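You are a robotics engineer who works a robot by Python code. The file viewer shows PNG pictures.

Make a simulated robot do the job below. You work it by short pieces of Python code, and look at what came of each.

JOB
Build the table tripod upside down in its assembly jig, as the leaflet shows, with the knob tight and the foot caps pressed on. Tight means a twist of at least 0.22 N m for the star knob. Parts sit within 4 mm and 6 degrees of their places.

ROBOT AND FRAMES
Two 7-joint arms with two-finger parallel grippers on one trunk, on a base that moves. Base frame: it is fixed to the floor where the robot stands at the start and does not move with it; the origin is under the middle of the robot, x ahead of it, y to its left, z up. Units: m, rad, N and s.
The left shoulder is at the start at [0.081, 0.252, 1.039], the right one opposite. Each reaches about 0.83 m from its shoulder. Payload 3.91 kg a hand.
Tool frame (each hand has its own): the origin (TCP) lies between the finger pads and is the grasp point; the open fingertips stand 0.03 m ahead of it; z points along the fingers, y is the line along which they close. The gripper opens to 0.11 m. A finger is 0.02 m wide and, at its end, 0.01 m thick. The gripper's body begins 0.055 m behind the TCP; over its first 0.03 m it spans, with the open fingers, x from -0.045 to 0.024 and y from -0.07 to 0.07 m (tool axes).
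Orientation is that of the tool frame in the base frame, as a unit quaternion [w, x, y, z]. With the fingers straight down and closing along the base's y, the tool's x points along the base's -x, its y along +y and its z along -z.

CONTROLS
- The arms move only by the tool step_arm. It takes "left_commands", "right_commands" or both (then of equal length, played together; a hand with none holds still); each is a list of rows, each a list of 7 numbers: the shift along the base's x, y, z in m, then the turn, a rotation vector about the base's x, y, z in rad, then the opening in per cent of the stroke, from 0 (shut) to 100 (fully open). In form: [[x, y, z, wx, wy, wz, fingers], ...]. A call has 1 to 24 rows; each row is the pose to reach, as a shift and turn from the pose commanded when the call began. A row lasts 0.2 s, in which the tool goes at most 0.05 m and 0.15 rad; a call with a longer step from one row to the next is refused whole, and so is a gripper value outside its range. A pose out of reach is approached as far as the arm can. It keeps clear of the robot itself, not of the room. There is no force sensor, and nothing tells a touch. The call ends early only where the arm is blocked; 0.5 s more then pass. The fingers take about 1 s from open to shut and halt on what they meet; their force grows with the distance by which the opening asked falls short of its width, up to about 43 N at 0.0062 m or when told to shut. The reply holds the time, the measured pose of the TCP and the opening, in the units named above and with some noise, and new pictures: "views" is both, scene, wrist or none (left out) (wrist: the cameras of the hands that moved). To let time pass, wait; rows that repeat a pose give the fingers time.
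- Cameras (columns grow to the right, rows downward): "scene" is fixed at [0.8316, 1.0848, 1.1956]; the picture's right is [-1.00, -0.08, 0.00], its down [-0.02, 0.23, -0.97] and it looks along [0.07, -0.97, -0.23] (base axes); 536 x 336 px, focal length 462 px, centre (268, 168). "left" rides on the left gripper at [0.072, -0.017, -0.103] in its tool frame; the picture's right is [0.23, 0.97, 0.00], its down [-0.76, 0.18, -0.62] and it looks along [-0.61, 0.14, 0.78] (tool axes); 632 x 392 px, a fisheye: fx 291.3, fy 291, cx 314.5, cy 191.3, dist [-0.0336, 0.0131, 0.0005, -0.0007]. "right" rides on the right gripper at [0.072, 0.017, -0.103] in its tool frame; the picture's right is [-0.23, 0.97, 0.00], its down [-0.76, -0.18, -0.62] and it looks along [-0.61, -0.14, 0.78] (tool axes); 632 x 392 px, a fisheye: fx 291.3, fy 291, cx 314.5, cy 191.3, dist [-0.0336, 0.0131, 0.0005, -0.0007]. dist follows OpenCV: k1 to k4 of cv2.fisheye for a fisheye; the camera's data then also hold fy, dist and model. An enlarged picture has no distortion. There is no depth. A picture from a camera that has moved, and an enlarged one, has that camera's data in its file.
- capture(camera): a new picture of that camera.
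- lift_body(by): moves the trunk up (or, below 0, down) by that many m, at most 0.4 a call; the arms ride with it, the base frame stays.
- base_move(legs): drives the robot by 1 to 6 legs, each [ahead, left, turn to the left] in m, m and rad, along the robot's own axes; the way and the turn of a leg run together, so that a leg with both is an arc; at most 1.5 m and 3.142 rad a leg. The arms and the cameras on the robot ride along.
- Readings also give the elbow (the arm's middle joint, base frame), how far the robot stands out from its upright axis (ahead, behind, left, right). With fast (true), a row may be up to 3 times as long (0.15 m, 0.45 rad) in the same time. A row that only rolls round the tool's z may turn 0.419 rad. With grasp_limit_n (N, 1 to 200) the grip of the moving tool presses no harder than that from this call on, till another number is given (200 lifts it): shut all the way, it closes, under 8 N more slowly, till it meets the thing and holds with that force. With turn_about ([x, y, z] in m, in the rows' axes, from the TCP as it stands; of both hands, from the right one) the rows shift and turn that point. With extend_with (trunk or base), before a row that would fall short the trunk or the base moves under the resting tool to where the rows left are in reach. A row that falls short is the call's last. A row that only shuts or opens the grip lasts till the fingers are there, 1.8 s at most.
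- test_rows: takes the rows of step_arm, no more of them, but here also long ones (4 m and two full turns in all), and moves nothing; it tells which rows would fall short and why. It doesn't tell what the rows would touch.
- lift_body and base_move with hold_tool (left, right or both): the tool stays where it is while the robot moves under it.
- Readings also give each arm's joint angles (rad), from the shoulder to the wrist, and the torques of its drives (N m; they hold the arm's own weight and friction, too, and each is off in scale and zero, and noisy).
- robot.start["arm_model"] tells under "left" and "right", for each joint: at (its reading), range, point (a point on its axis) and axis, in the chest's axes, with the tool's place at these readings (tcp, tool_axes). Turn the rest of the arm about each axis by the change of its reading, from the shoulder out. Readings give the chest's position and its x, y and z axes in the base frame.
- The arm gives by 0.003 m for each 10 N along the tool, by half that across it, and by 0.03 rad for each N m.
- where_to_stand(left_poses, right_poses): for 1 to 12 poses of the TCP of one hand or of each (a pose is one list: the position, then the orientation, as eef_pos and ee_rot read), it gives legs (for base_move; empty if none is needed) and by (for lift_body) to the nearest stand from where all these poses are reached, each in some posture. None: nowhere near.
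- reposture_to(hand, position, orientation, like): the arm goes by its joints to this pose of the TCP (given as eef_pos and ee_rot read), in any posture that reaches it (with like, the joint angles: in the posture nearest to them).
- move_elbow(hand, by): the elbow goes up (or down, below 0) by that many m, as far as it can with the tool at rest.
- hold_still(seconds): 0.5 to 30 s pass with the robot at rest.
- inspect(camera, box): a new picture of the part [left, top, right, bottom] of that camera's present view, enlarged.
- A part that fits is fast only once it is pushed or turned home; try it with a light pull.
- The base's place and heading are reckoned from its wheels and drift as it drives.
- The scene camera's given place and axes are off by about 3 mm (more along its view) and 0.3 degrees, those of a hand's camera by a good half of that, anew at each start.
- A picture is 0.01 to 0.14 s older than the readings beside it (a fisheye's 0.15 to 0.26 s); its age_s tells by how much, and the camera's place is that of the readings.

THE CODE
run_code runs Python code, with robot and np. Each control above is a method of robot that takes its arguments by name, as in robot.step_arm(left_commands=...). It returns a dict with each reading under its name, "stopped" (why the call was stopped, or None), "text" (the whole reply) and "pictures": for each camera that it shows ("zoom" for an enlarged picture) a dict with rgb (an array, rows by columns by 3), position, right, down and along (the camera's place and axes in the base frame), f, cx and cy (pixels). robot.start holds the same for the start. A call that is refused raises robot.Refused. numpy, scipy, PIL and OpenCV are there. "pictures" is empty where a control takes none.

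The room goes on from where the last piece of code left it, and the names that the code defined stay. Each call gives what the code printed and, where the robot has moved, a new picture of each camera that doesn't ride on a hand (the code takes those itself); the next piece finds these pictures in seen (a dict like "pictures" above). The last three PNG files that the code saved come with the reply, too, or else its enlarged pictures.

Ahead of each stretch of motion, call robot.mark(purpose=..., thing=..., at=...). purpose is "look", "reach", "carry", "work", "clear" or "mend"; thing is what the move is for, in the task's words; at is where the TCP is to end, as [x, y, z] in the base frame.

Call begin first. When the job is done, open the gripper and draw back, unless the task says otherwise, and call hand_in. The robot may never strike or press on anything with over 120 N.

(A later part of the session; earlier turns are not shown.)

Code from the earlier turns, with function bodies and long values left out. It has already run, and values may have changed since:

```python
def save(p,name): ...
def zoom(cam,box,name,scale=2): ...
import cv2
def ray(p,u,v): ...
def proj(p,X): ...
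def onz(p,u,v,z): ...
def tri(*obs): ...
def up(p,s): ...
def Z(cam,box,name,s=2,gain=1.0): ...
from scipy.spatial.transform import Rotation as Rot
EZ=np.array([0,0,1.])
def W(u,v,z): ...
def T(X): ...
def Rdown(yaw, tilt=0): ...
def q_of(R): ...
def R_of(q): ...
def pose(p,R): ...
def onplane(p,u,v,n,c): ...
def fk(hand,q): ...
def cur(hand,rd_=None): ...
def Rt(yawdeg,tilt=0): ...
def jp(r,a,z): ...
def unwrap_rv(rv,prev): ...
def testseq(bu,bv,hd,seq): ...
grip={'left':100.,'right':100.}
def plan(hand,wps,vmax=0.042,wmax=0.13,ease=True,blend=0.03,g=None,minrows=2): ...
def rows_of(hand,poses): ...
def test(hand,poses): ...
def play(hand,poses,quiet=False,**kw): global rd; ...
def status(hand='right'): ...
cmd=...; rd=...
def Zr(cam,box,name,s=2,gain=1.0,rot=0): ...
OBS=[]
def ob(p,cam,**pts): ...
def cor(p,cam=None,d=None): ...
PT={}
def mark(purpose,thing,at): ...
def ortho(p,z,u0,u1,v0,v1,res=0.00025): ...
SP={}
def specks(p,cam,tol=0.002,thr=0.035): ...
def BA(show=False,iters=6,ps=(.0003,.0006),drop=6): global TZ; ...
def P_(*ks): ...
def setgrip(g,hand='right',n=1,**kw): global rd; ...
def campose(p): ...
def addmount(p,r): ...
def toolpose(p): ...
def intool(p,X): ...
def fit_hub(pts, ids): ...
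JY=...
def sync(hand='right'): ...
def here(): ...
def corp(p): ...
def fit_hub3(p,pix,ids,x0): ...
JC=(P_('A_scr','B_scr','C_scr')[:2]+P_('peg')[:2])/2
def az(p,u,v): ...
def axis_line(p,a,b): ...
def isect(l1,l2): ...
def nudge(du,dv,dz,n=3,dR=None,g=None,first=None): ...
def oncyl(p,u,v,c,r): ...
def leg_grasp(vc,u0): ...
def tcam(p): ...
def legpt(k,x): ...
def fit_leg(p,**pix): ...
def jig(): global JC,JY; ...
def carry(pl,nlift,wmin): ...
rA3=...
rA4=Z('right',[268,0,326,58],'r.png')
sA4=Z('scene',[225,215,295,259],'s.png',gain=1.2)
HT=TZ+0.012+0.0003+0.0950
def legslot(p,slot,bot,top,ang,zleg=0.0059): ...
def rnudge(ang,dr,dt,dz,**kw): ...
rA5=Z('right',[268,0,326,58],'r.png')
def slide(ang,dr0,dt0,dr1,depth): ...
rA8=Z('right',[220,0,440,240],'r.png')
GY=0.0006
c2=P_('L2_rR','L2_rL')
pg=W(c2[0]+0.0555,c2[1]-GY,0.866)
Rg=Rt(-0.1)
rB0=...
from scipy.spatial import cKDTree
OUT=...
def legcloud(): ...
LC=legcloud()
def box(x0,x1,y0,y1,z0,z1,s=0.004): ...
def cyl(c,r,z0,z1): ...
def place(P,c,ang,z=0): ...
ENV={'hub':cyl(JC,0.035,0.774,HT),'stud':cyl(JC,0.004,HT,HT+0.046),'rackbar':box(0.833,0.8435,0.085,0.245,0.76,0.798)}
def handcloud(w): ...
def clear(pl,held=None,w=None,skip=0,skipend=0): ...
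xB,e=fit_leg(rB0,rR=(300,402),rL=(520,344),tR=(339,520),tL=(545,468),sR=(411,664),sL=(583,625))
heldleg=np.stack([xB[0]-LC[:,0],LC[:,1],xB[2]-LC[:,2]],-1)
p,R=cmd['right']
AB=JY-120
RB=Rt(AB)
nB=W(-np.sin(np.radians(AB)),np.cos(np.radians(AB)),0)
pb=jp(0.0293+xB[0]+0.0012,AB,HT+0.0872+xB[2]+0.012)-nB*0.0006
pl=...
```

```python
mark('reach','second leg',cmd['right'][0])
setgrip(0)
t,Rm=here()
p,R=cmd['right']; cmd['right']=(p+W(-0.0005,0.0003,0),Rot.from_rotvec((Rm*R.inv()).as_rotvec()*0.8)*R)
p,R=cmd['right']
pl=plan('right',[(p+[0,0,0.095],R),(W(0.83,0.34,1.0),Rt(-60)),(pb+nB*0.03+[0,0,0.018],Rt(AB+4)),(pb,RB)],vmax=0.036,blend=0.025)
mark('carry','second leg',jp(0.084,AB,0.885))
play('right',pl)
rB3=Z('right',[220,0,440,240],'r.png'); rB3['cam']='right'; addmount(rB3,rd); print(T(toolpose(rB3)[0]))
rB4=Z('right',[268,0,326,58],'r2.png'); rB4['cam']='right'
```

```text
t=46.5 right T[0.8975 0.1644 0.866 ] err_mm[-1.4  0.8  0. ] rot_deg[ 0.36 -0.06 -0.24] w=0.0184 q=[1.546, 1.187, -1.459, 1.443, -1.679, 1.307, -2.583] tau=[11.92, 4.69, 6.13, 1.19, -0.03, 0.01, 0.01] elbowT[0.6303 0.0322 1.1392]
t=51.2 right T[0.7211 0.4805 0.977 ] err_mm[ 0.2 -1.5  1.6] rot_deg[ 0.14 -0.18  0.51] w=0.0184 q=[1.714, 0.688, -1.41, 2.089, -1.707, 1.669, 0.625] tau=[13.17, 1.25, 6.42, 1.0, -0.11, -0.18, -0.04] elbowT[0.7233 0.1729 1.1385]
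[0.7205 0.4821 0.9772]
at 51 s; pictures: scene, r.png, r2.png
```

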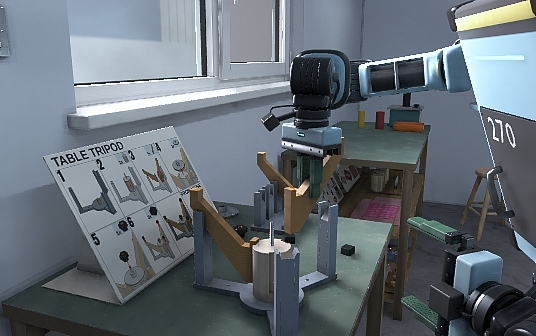

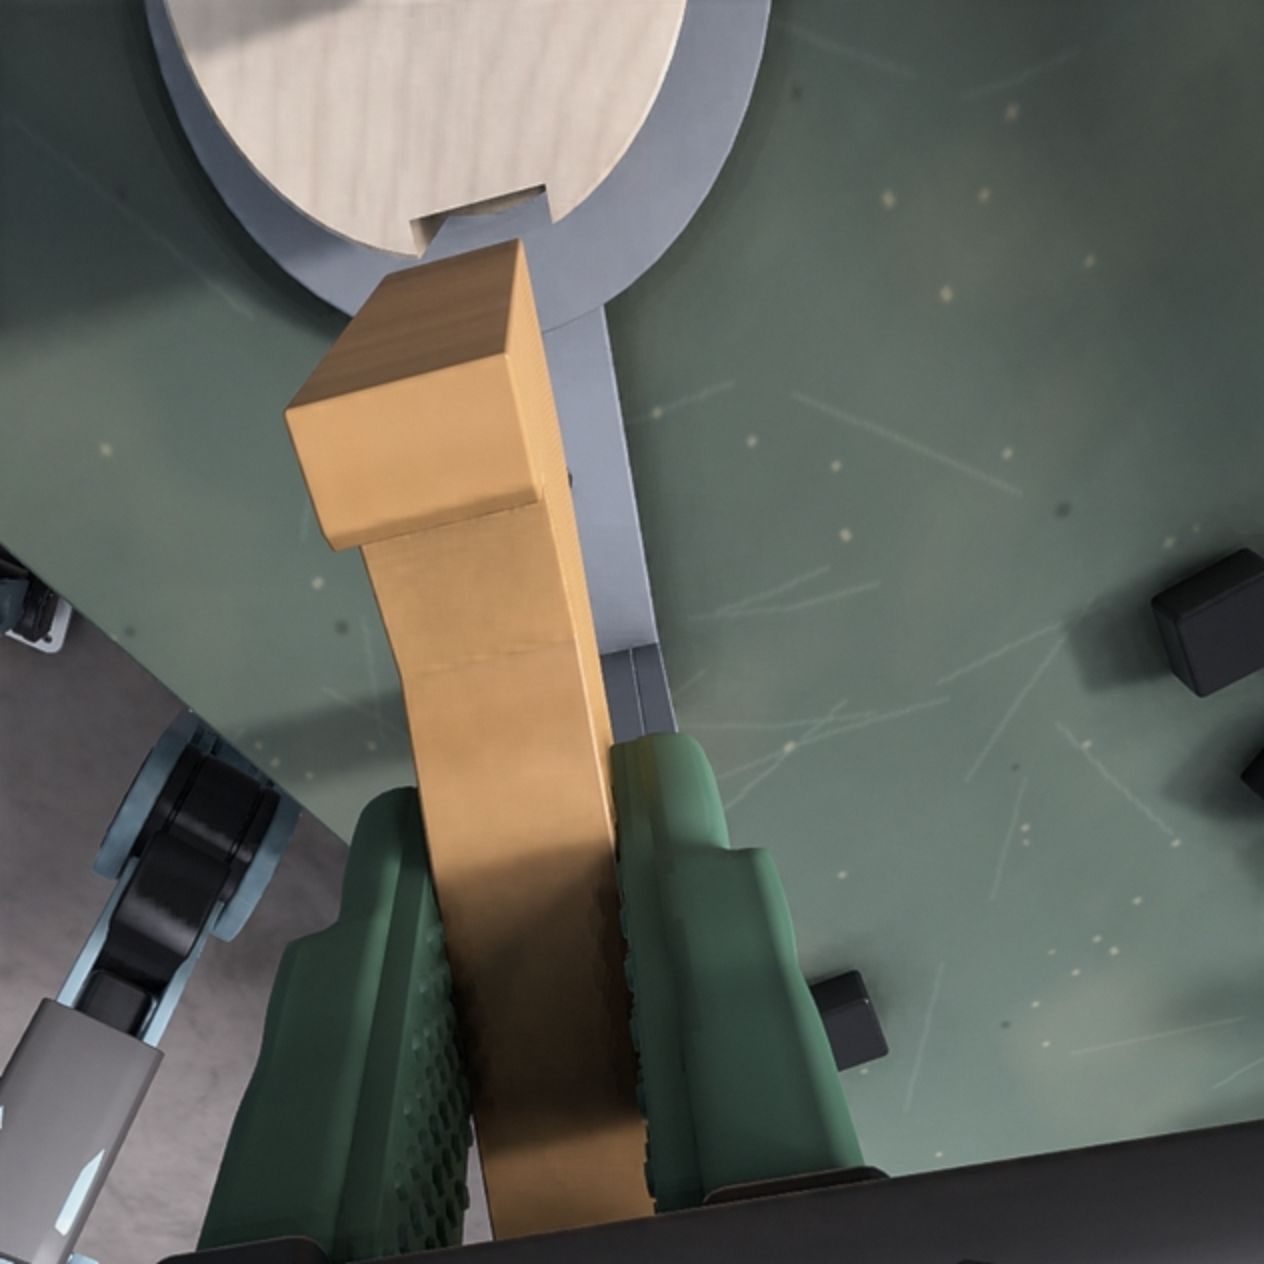

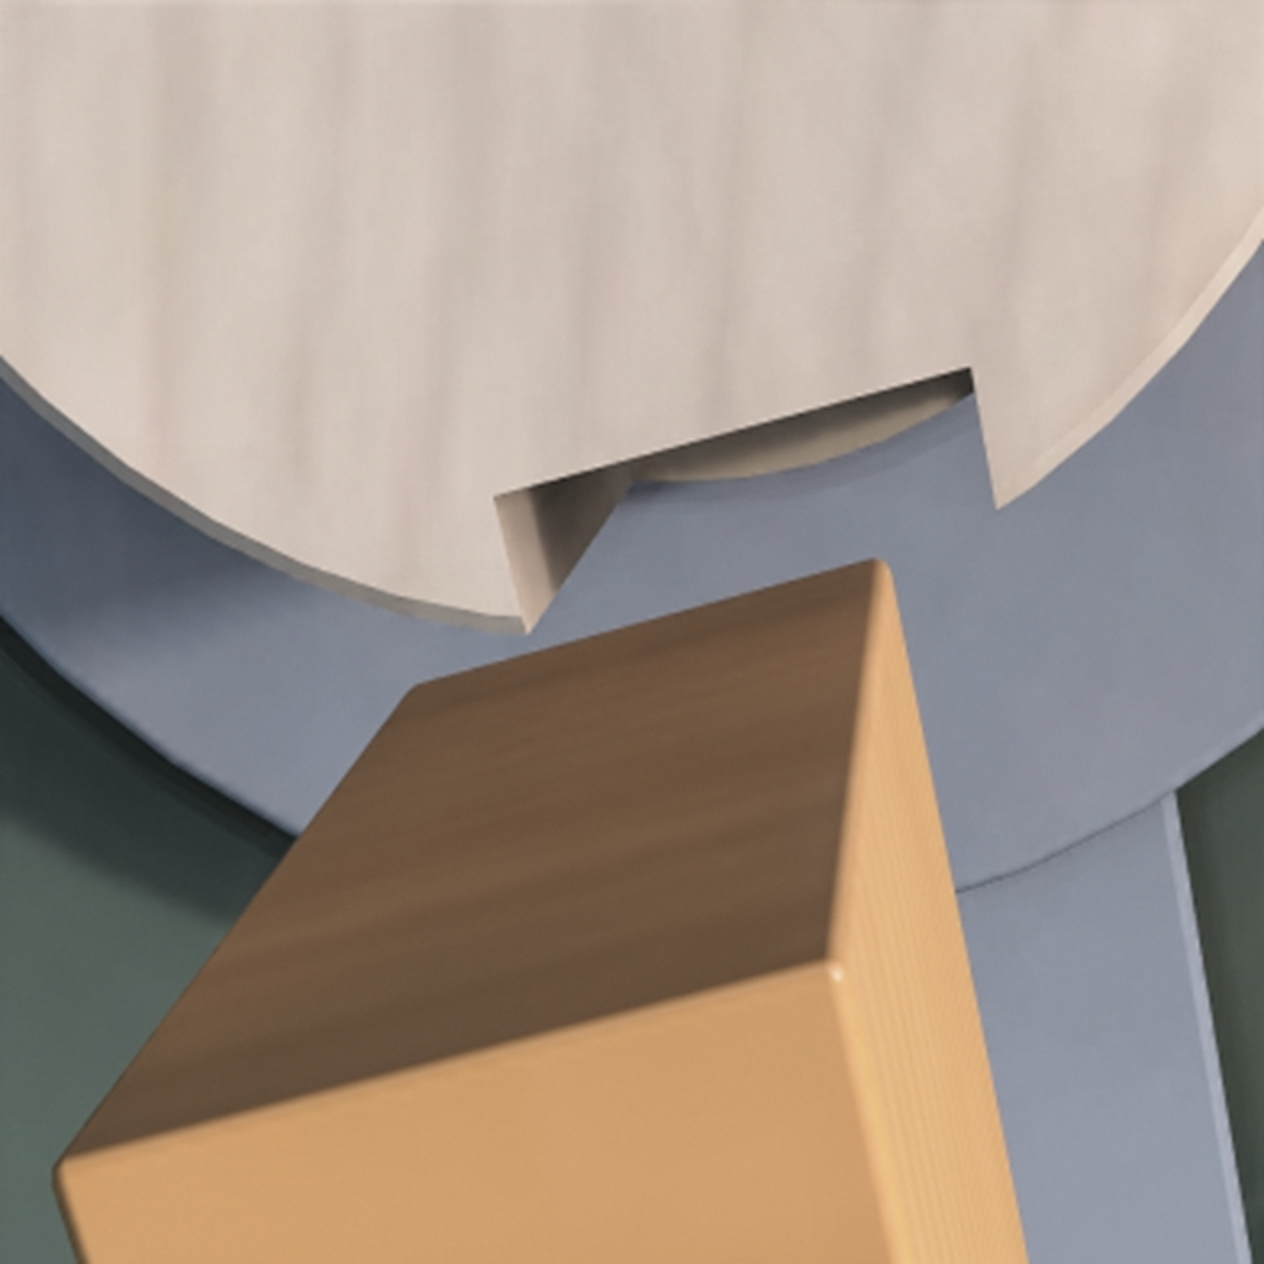

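```python
xB,e=fit_leg(rB3,rR=(284,413),rL=(505,355),sR=(401,677),sL=(576,637)); print(xB,e)
legslot(rB4,[(494,496),(971,367)],[(409,686),(886,555)],[(51,1168),(837,962)],AB,zleg=xB[2])
def specks2(p,cam='right'):
    # find the shift first, then match
    global SP
    keep=dict(SP); n0=len(OBS); SP={}; PTk={k:PT.pop(k) for k in list(PT) if k.startswith('t_') and k[2:].isdigit()}
    specks(p,cam,tol=0.0); new=[(SP[k],u,v) for _,k,u,v in OBS[n0:]]; del OBS[n0:]; SP=keep; PT.update(PTk)
    ks=list(SP); A=np.array([PT.get(k,SP[k])[:2] for k in ks])
    if not new: return 0
    Bn=np.array([n[0][:2] for n in new]); D=(A[None]-Bn[:,None]).reshape(-1,2); D=D[np.linalg.norm(D,axis=1)<0.009]
    if len(D)==0: return 0
    sc=[(np.linalg.norm(D-d,axis=1)<0.001).sum() for d in D]; d=D[int(np.argmax(sc))]; d=D[np.linalg.norm(D-d,axis=1)<0.001].mean(0); m=0
    if max(sc)<3: return ('few',max(sc))
    for X,u,v in new:
        dist=np.linalg.norm(A-(X[:2]+d),axis=1); j=dist.argmin()
        if dist[j]<0.0013: OBS.append((p,ks[j],u,v)); m+=1
        elif dist[j]>0.003: k='t_%d'%len(SP); SP[k]=X+np.r_[d,0]; OBS.append((p,k,u,v))
    return m,len(new),np.round(T(np.r_[d,0])[:2]*1e3,1)
rB5=Z('right',[340,0,540,200],'r3.png'); rB5['cam']='right'
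for p in (rA3,rA8,rB3,rB5): print(specks2(p))
ob(rA4,'right',sA_R=(441,675),sA_L=(886,551)); ob(rA5,'right',sA_R=(413,639),sA_L=(905,503))
ob(sA4,'scene',sA_R=(526,405),sA_L=(464,464),sB_L=(849,389),sB_R=(954,436))
ob(rB4,'right',sB_R=(494,496),sB_L=(971,367))
BA(ps=(.0007,.0008)); jig()
legslot(rB4,[(494,496),(971,367)],[(409,686),(886,555)],[(51,1168),(837,962)],AB,zleg=xB[2])
```

```text
[ 0.0553  0.0007  0.0048 -0.0024] [-1.8  2.   2.4  0.4 -1.8 -1.2  0.8 -1.8]
TCP [85.9159 -0.8892] 0.9771908765763117 gap 0.016727504175963914 rot [ 0.231  -0.1786  0.385 ]
slot mid [25.81  2.86] w 20.12 skew deg -0.09
bot mid [30.02 -0.82] w 18.99 skew deg 0.35
top mid [30.53 -0.53] w 18.45 skew deg 0.39
(12, 34, array([-0.8,  1. ]))
(3, 5, array([-0.7,  0.7]))
(19, 26, array([-3.2, -1.8]))
(33, 40, array([-3.1, -1.9]))
n 364 median 0.4 worst [(3.7, 'right', 'peg'), (3.4, 'left', 'B_IL'), (2.9, 'scene', 'B_IR'), (2.9, 'left', 'C_OR'), (2.6, 'scene', 'sA_L')] TZ 0.7614 0.0013
scene mm [-11.89  -2.3   -8.68] deg [-0.036  0.018 -0.194] sd [1.22 1.34 1.36]
left mm [-2.21  0.2   2.65] deg [-0.021 -0.148  0.074] sd [1.32 0.87 0.91]
right mm [-0.16  1.61  2.88] deg [ 0.026 -0.017 -0.175] sd [0.45 0.86 1.04]
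pose devs [[0.44, 0.57, 0.03, 0.42, -0.66, 0.31], [-0.21, 0.26, 0.74, -0.28, 0.06, 0.09], [-0.37, -0.37, 0.45, -0.27, -0.19, 0.06], [-0.68, 0.6, 0.42, -0.13, 0.01, -0.28], [0.08, 0.01, -0.03, -0.04, 0.0, 0.02], [-0.13, 0.02, -0.67, 0.16, -0.2, 0.04], [-0.1, -0.25, -0.44, 0.3, -0.16, -0.06], [0.43, -0.65, -0.45, -0.04, 0.84, -0.41], [0.34, -0.5, 0.03, 0.18, 0.14, 0.02], [-0.09, 0.27, 0.7, -0.2, 0.02, 0.06], [0.02, 0.38, 0.06, -0.09, 0.01, -0.01]]
JC [0.7668 0.5557] peg [0.7664 0.5559 0.8099] post top 0.9203660022450779 TZ 0.7614045323405003
TCP [86.9432 -2.6129] 0.9771908765763117 gap 0.016727504175963914 rot [ 0.231  -0.1786  0.385 ]
slot mid [28.46  1.17] w 20.1 skew deg -0.16
bot mid [32.66 -2.53] w 18.97 skew deg 0.28
top mid [33.15 -2.3 ] w 18.42 skew deg 0.32
at 51 s; pictures: r3.png
```

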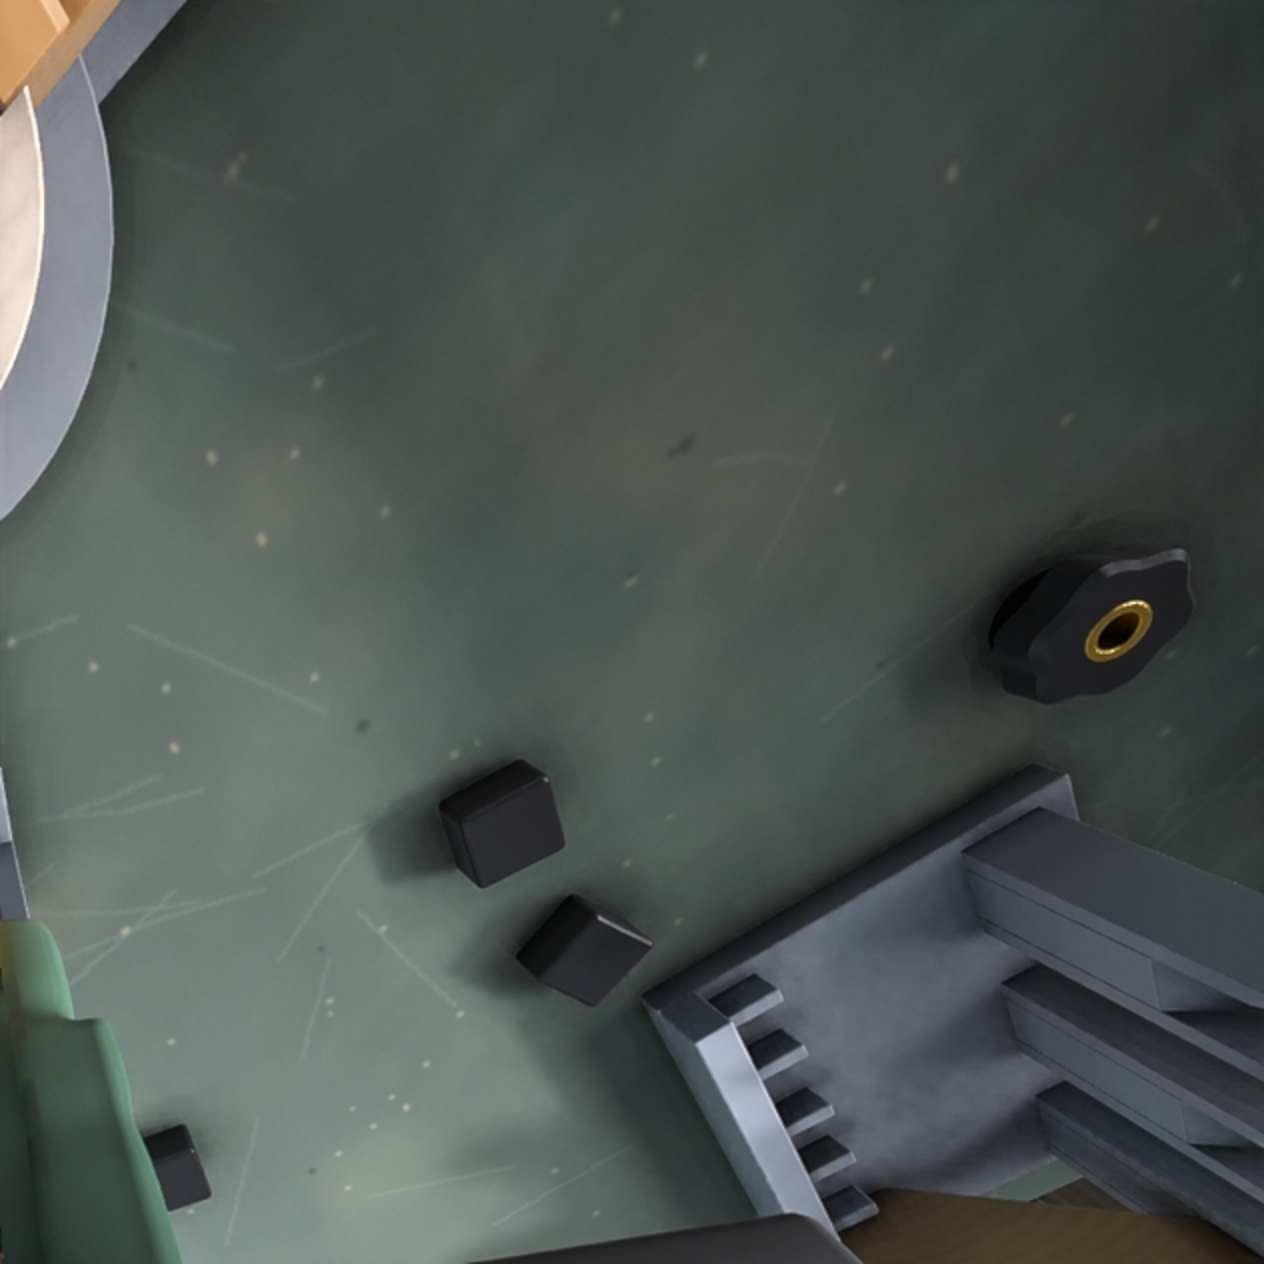

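```python
rnudge(AB,-0.0033,0.0033,-0.012,n=3,first=2,dR=-np.radians(0.25)*nB-np.radians(0.4)*EZ)
rB6=Z('right',[268,0,326,58],'r.png'); rB6['cam']='right'; addmount(rB6,rd)
```

```text
t=52.2 right T[0.7258 0.4833 0.9634] err_mm[ 0.4  0.1 -0. ] rot_deg[0.26 0.2  0.4 ] w=0.0184 q=[1.691, 0.681, -1.422, 2.058, -1.728, 1.653, 0.609] tau=[13.51, 0.5, 6.52, 1.31, -0.16, -0.21, 0.03] elbowT[0.7189 0.176  1.1326]
at 52 s; pictures: scene, r.png
```

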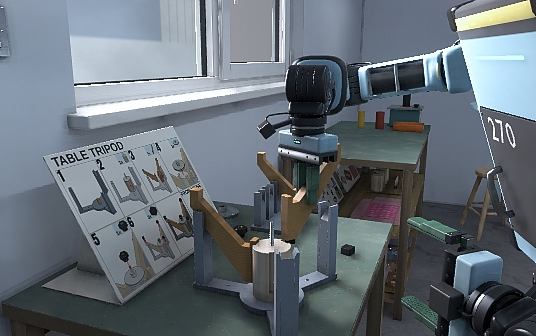

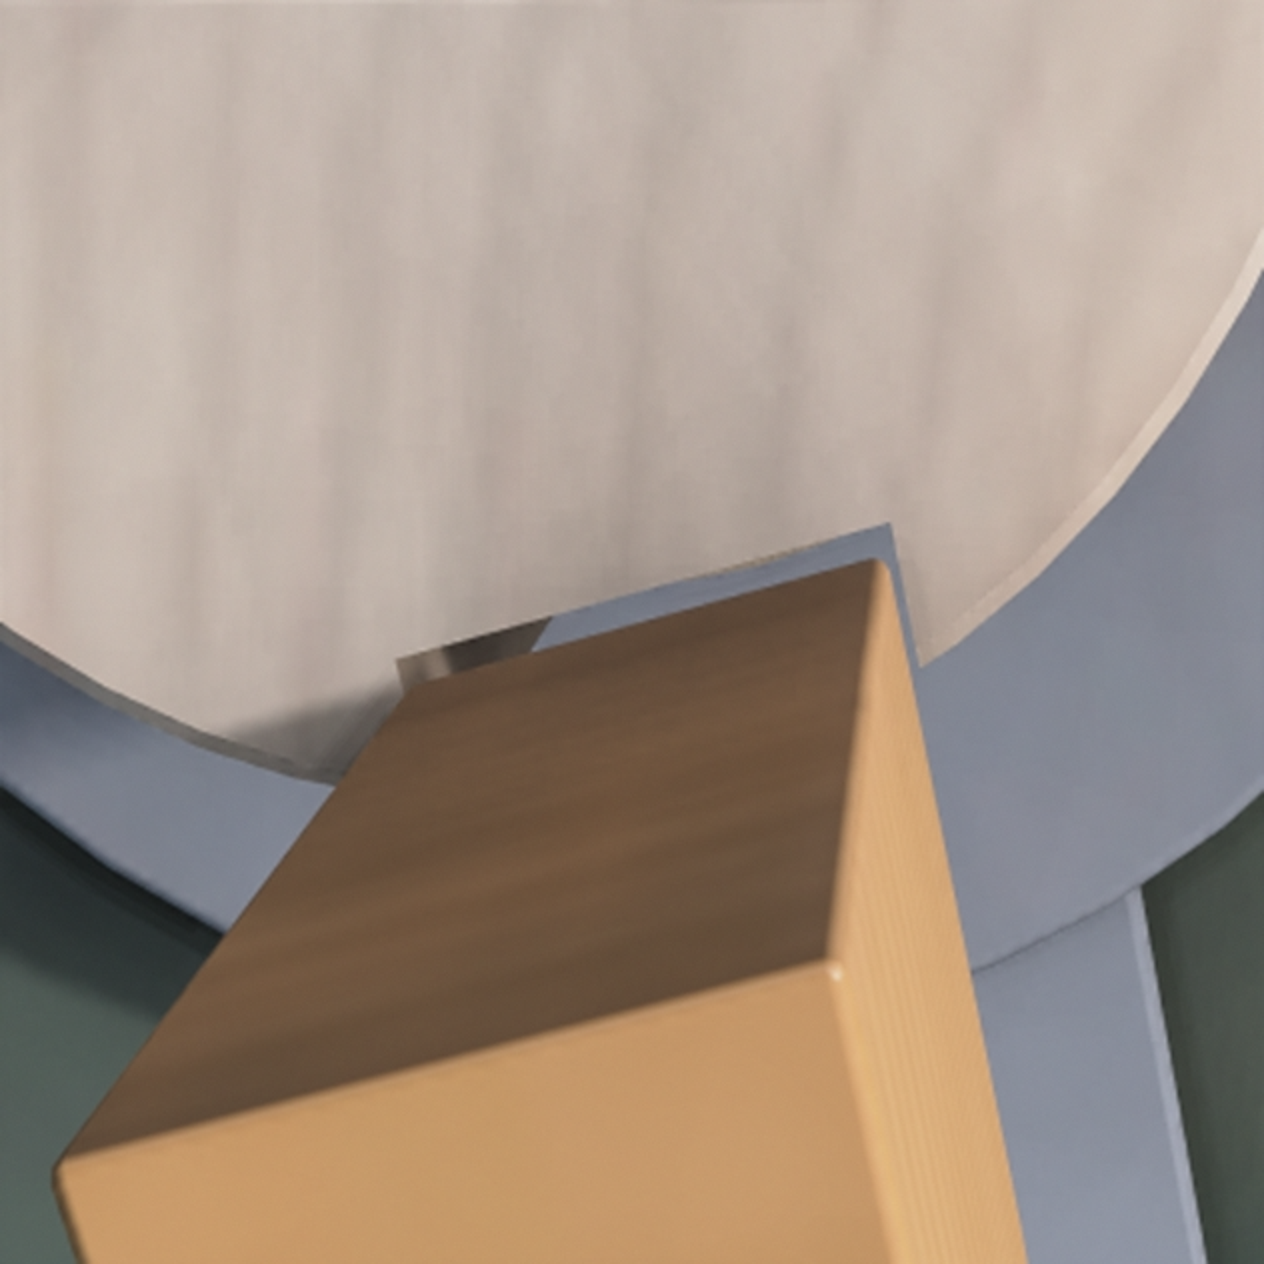

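```python
legslot(rB6,[(396,659),(890,522)],[(409,686),(886,555)],[(51,1168),(837,962)],AB,zleg=0.0063)
slide(AB,0.0,0.0,-0.0008,0.0785)
rB7=Z('right',[220,0,440,240],'r.png'); rB7['cam']='right'; addmount(rB7,rd); print(T(toolpose(rB7)[0]))
lB7=Z('left',[295,25,425,175],'l.png'); lB7['cam']='left'
```

```text
TCP [84.149   1.8525] 0.963939883867295 gap 0.0019585407271366373 rot [0.054  0.294  0.0208]
slot mid [29.88  1.57] w 19.98 skew deg 0.01
bot mid [30.65  1.7 ] w 19.1 skew deg -0.06
top mid [30.64  2.34] w 18.64 skew deg 0.0
t=54.7 right T[0.7267 0.4832 0.8846] err_mm[ 0.9 -0.8 -0.3] rot_deg[0.26 0.2  0.29] w=0.0184 q=[1.58, 0.672, -1.525, 1.997, -1.887, 1.525, 0.578] tau=[13.5, 2.13, 6.12, 1.67, -0.36, 0.4, 0.04] elbowT[0.7124 0.1754 1.0986]
[0.7253 0.483  0.8846]
at 55 s; pictures: scene, r.png, l.png
```

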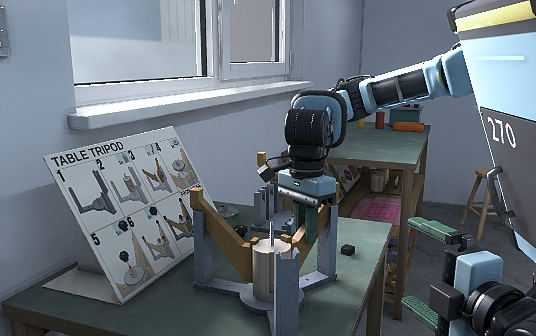

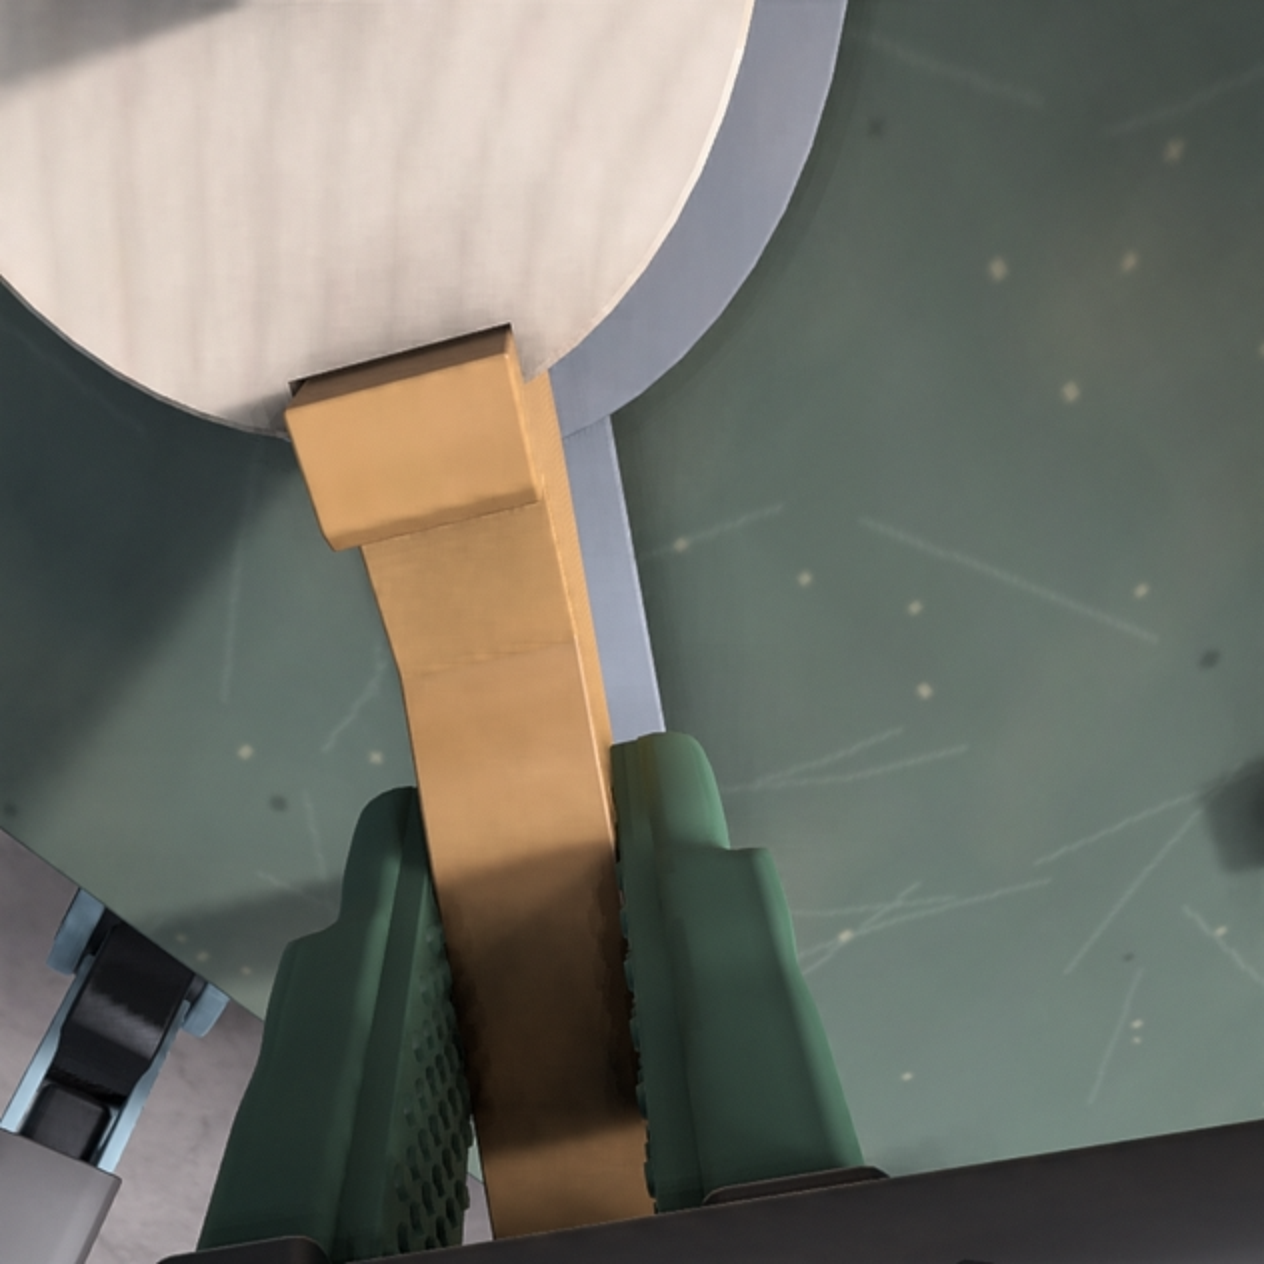

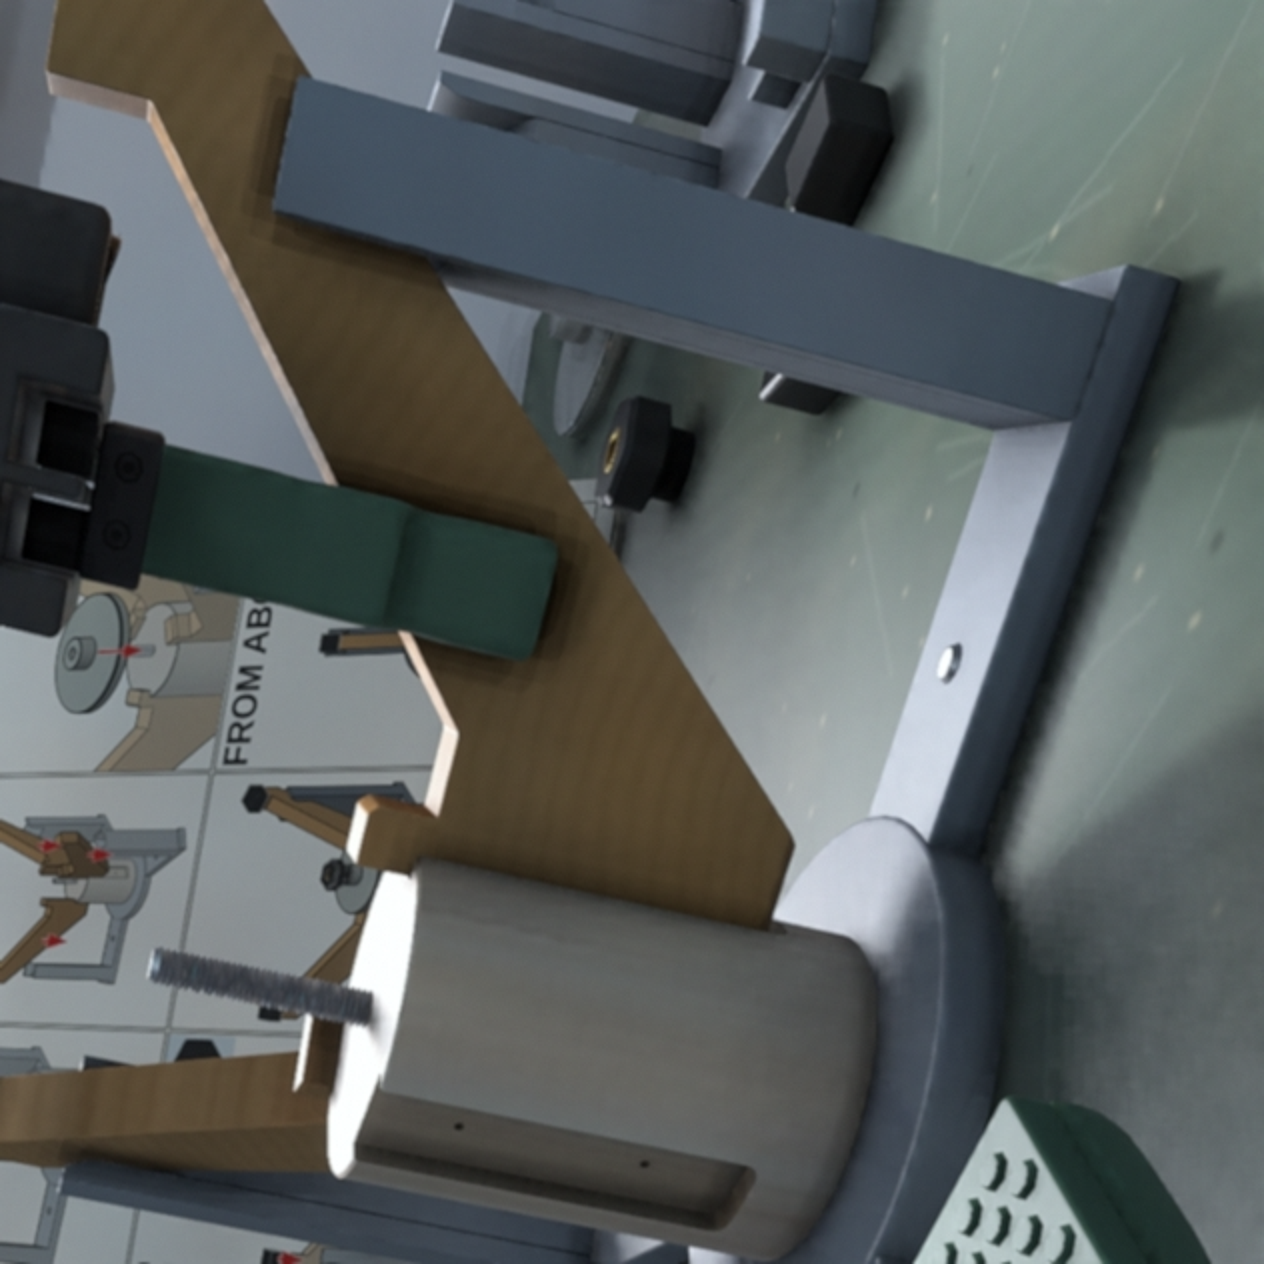

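```python
rnudge(AB,-0.0007,-0.0003,-0.0018,n=1)
mark('clear','second leg',cmd['right'][0]+[0,0,0.08])
setgrip(36)
rB8=Z('right',[220,0,440,240],'r0.png'); rB8['cam']='right'; print(T(toolpose(rB8)[0]))
print(specks2(rB7),specks2(rB8))
BA(ps=(.0007,.0008)); jig()
ENV['legB']=place(LC+[0.029,0,0],JC,AB,0.877)
p,R=cmd['right']
c3=P_('L3_rR','L3_rL'); print(c3)
pg=W(c3[0]+0.0555,c3[1]-GY-0.0004,0.866); Rg=Rt(-0.3)
pl=plan('right',[(p+[0,0,0.075],R),(W(0.81,0.33,1.0),Rt(-70)),(pg+[0,0,0.09],Rg),(pg,Rg)],blend=0.03)
cl=clear(pl); print(len(pl),cl)
if 'every row' in test('right',pl) and min(v[0] for v in cl.values())>0.003:
    mark('reach','third leg',pg); play('right',pl)
    rC0=Z('right',[220,0,440,240],'r.png'); rC0['cam']='right'; addmount(rC0,rd); print(T(toolpose(rC0)[0]))
    lC0=Z('left',[295,25,425,175],'l.png'); lC0['cam']='left'
```

```text
t=55.2 right T[0.7246 0.4834 0.8839] err_mm[-1.3 -1.3  0.8] rot_deg[0.26 0.2  0.29] w=0.0184 q=[1.576, 0.668, -1.527, 1.991, -1.89, 1.524, 0.576] tau=[13.92, 0.69, 6.54, 1.42, -0.61, 0.04, -0.1] elbowT[0.7099 0.1778 1.0984]
t=55.8 right T[0.7278 0.4841 0.884 ] err_mm[ 2.  -0.5  0.9] rot_deg[0.16 0.12 0.25] w=0.0391 q=[1.576, 0.668, -1.527, 1.988, -1.89, 1.524, 0.576] tau=[13.26, 0.29, 6.19, 1.69, -0.12, -0.22, -0.04] elbowT[0.7147 0.178  1.0961]
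[0.727  0.4842 0.8821]
(15, 15, array([0.4, 0.2])) (13, 13, array([ 0.4, -0.8]))
n 392 median 0.4 worst [(3.7, 'right', 'peg'), (3.3, 'left', 'B_IL'), (3.0, 'left', 'C_OR'), (2.9, 'scene', 'B_IR'), (2.6, 'scene', 'sA_L')] TZ 0.7612 0.0013
scene mm [-11.71  -2.27  -8.97] deg [-0.042  0.016 -0.197] sd [1.16 1.34 1.28]
left mm [-2.05  0.17  2.38] deg [-0.028 -0.147  0.078] sd [1.31 0.8  0.85]
right mm [-0.27  1.52  2.72] deg [ 0.03  -0.008 -0.157] sd [0.33 0.84 1.02]
pose devs [[0.39, 0.51, 0.11, 0.46, -0.58, 0.07], [-0.2, 0.26, 0.72, -0.29, 0.05, 0.09], [-0.33, -0.55, 0.6, -0.25, -0.22, 0.05], [-0.69, 0.49, 0.56, -0.08, 0.1, -0.4], [0.09, 0.01, -0.03, -0.04, 0.0, 0.02], [-0.17, -0.08, -0.44, 0.21, -0.22, -0.14], [-0.09, -0.25, -0.44, 0.31, -0.16, -0.06], [0.45, -0.69, -0.39, -0.01, 0.85, -0.44], [0.36, -0.59, 0.1, 0.2, 0.16, 0.0], [-0.19, 0.33, 1.06, -0.31, 0.06, -0.15], [0.04, 0.36, 0.08, -0.09, 0.01, -0.01], [-0.24, 0.01, -0.84, 0.12, -0.28, 0.52], [0.33, 0.49, -0.3, -0.19, 0.12, 0.3]]
JC [0.7666 0.5557] peg [0.7662 0.5559 0.8097] post top 0.9202152211776221 TZ 0.7611890505858151
[0.8439 0.1064 0.8588]
22 {'hub': (0.038, 1), 'postB': (0.022, 5), 'legB': (0.01, 2), 'leg3': (0.008, 22), 'rp1': (0.005, 22), 'rp2': (0.003, 22)}
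at 56 s; pictures: scene, r0.png
```

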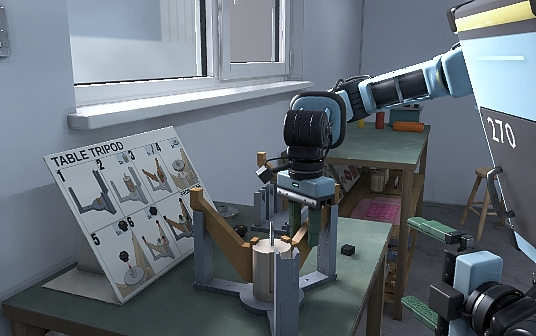

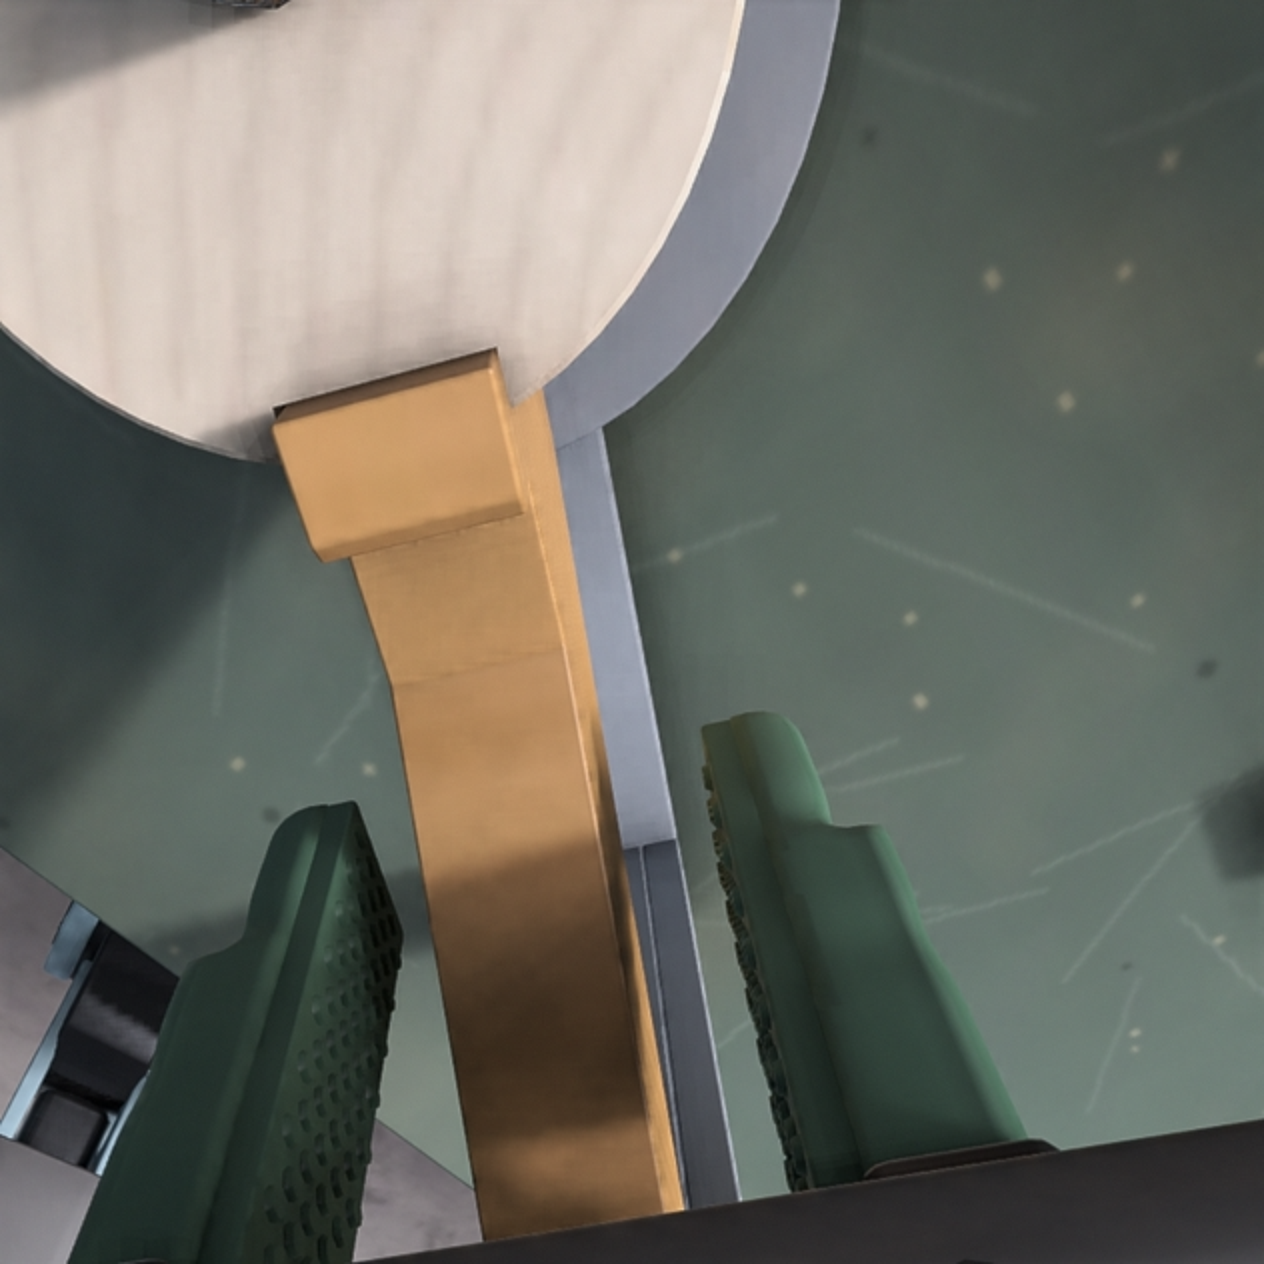

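```python
pg=W(c3[0]+0.0545,c3[1]-GY-0.0004,0.866)
pl=plan('right',[(p+[0,0,0.08],R),(W(0.81,0.33,1.0),Rt(-70)),(pg+[0,0,0.09],Rg),(pg,Rg)],blend=0.03)
if 'every row' in test('right',pl):
    mark('reach','third leg',pg); play('right',pl)
    rC0=Z('right',[220,0,440,240],'r.png'); rC0['cam']='right'; addmount(rC0,rd); print(T(toolpose(rC0)[0]))
    lC0=Z('left',[295,25,425,175],'l.png'); lC0['cam']='left'
```

```text
t=60.7 right T[0.8991 0.1042 0.865 ] err_mm[ 0.6 -1.2 -1. ] rot_deg[0.08 0.24 0.19] w=0.0391 q=[1.534, 1.251, -1.454, 1.351, -1.634, 1.29, -2.745] tau=[10.75, 5.84, 6.2, 0.37, -0.16, -0.19, 0.1] elbowT[0.6147 0.0203 1.1422]
[0.8987 0.1032 0.8651]
at 61 s; pictures: scene, r.png, l.png
```

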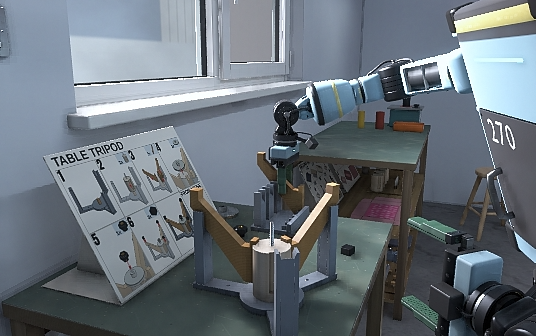

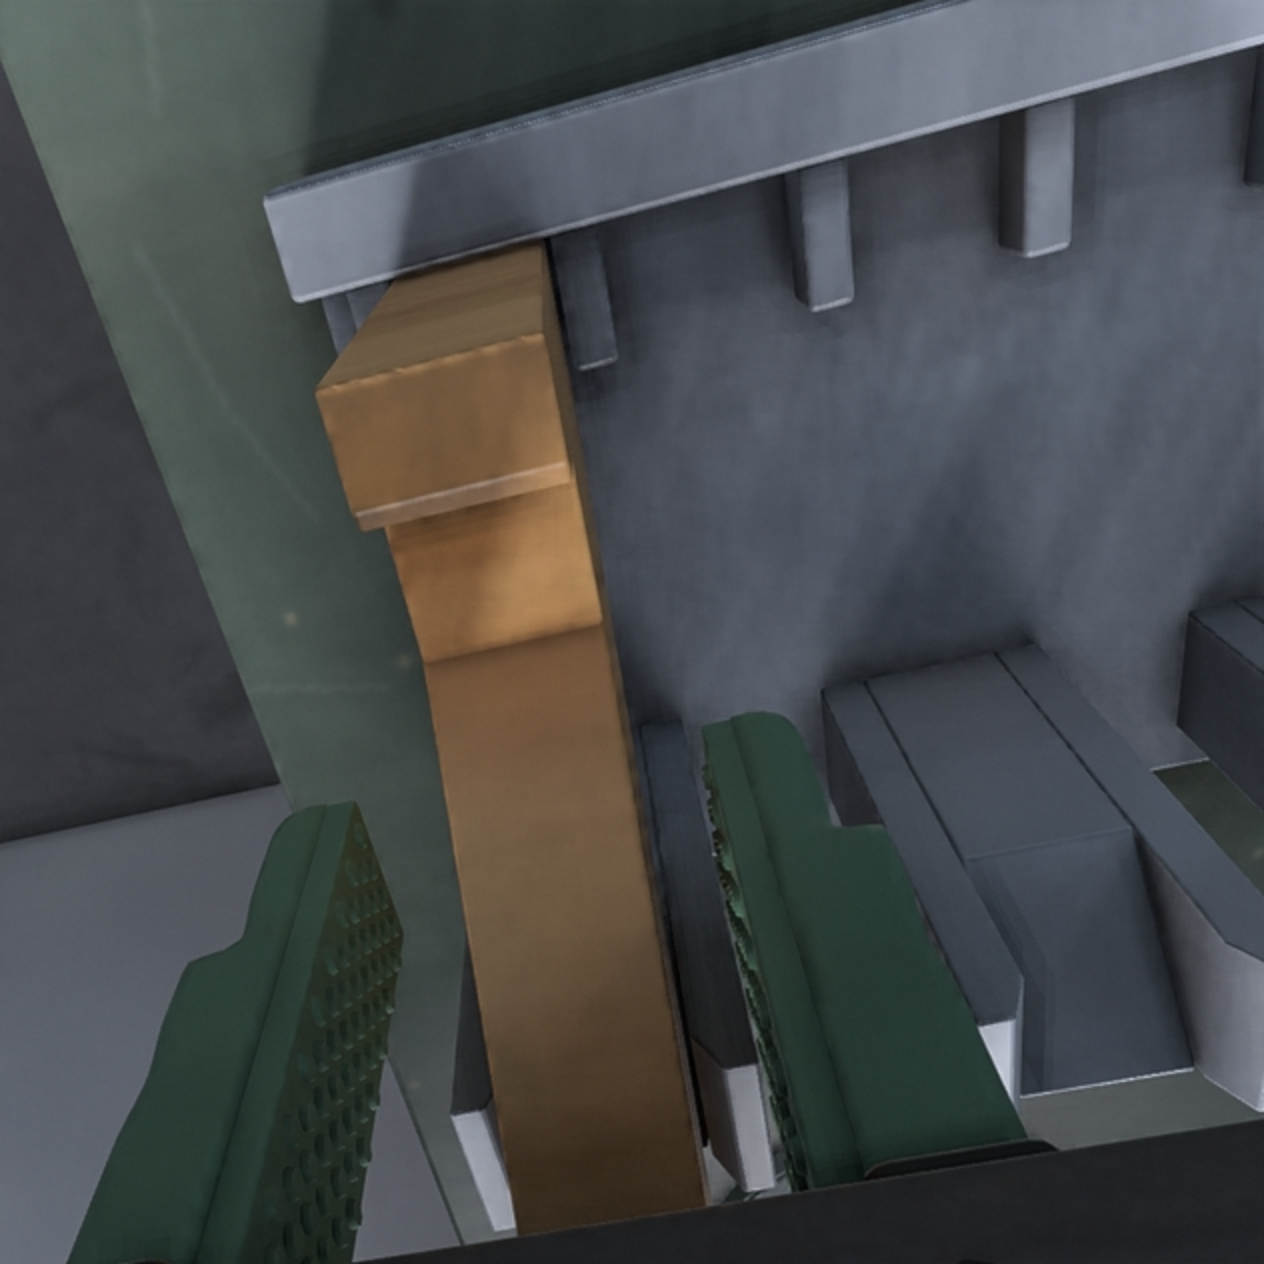

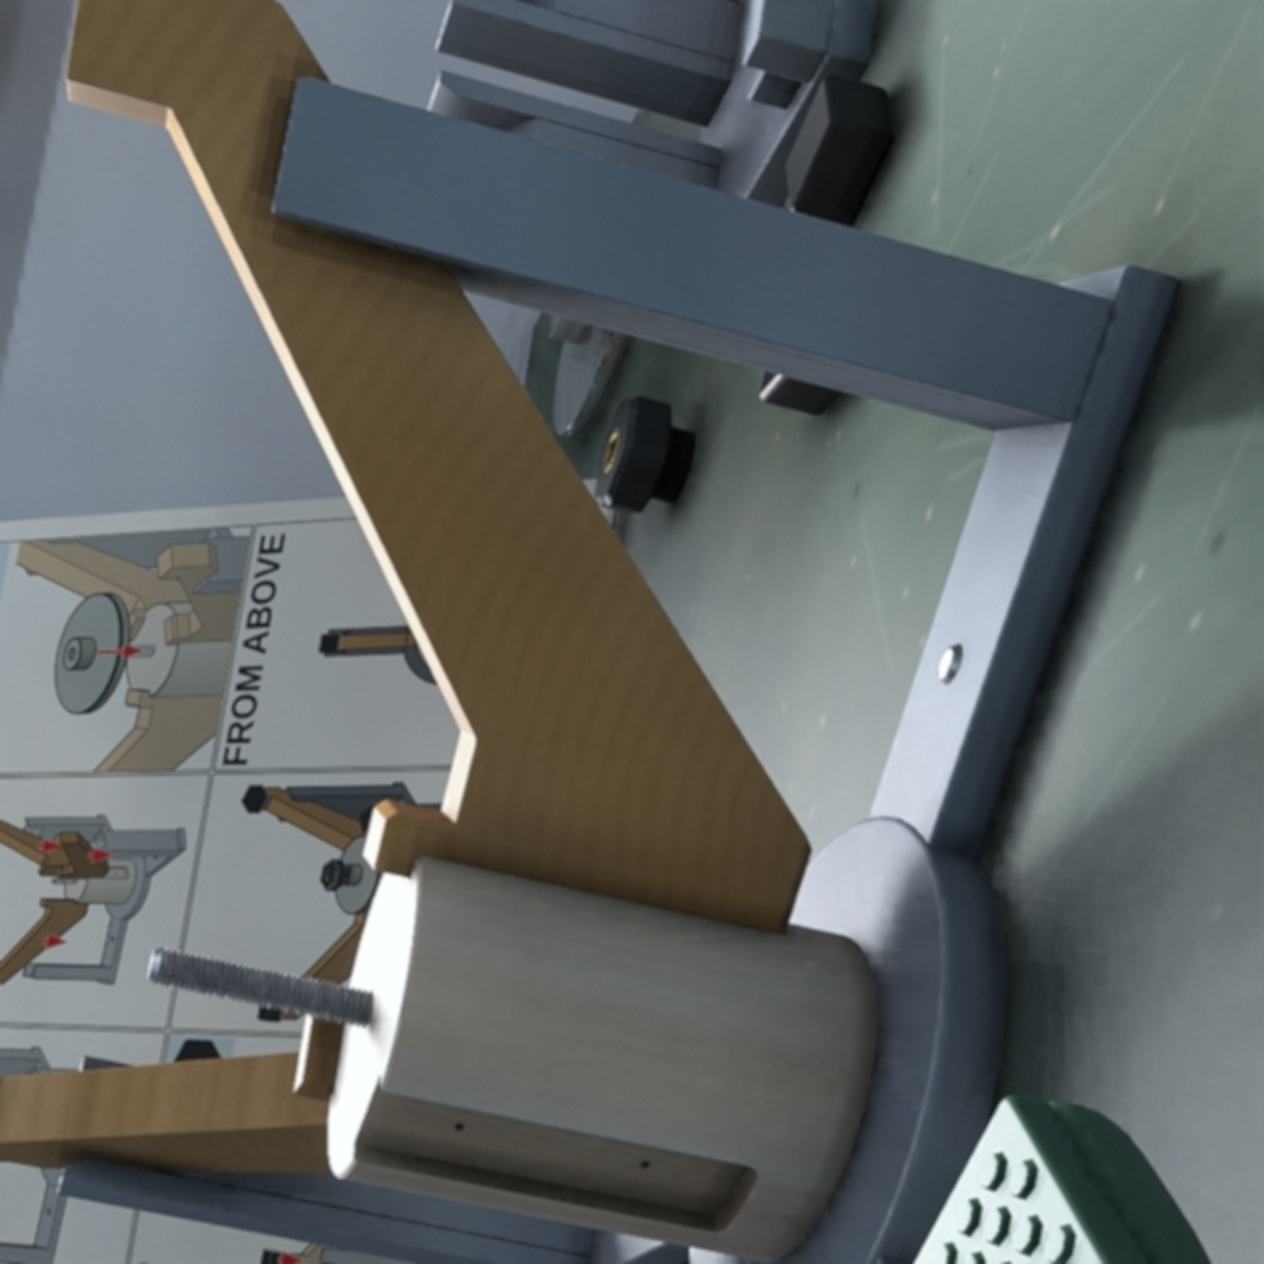

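```python
xC,e=fit_leg(rC0,rR=(316,391),rL=(541,334),tR=(356,514),tL=(566,462),sR=(425,663),sL=(602,624)); print(xC,e)
del ENV['leg3']
AC=JY-240; RC=Rt(AC); nC=W(-np.sin(np.radians(AC)),np.cos(np.radians(AC)),0)
heldleg=np.stack([xC[0]-LC[:,0],LC[:,1],xC[2]-LC[:,2]],-1)
pc_=jp(0.029+xC[0]+0.0012,AC,HT+0.0872+xC[2]+0.013)-nC*0.0006
def pathC():
    p,R=cmd['right']
    return plan('right',[(p+[0,0,0.095],R),(W(0.85,0.27,1.02),Rt(-75)),(W(0.80,0.45,1.04),Rt(-150)),(pc_+W(0.012,-0.02,0.05),Rt(AC+8)),(pc_,RC)],vmax=0.038,wmax=0.14,blend=0.025)
pl=pathC(); print(len(pl),test('right',pl),clear(pl,heldleg,0.0185,skip=2))
print(max(np.linalg.norm((b[1]*a[1].inv()).as_rotvec()) for a,b in zip(pl,pl[1:])))
```

```text
[0.0545 0.0035 0.0053 0.0062] [-0.7  1.7  2.2  0.1 -3.3  1.9  2.3  1.8 -1.5 -3.   0.7 -3.9]
35 every row is in reach {'rackbar': (0.034, 3), 'rp1': (0.037, 3), 'rp2': (0.018, 3), 'stud': (0.008, 33), 'hub': (0.013, 35), 'legA': (0.038, 34), 'postC': (0.04, 35)}
0.1374305025861166
at 61 s; pictures: scene
```

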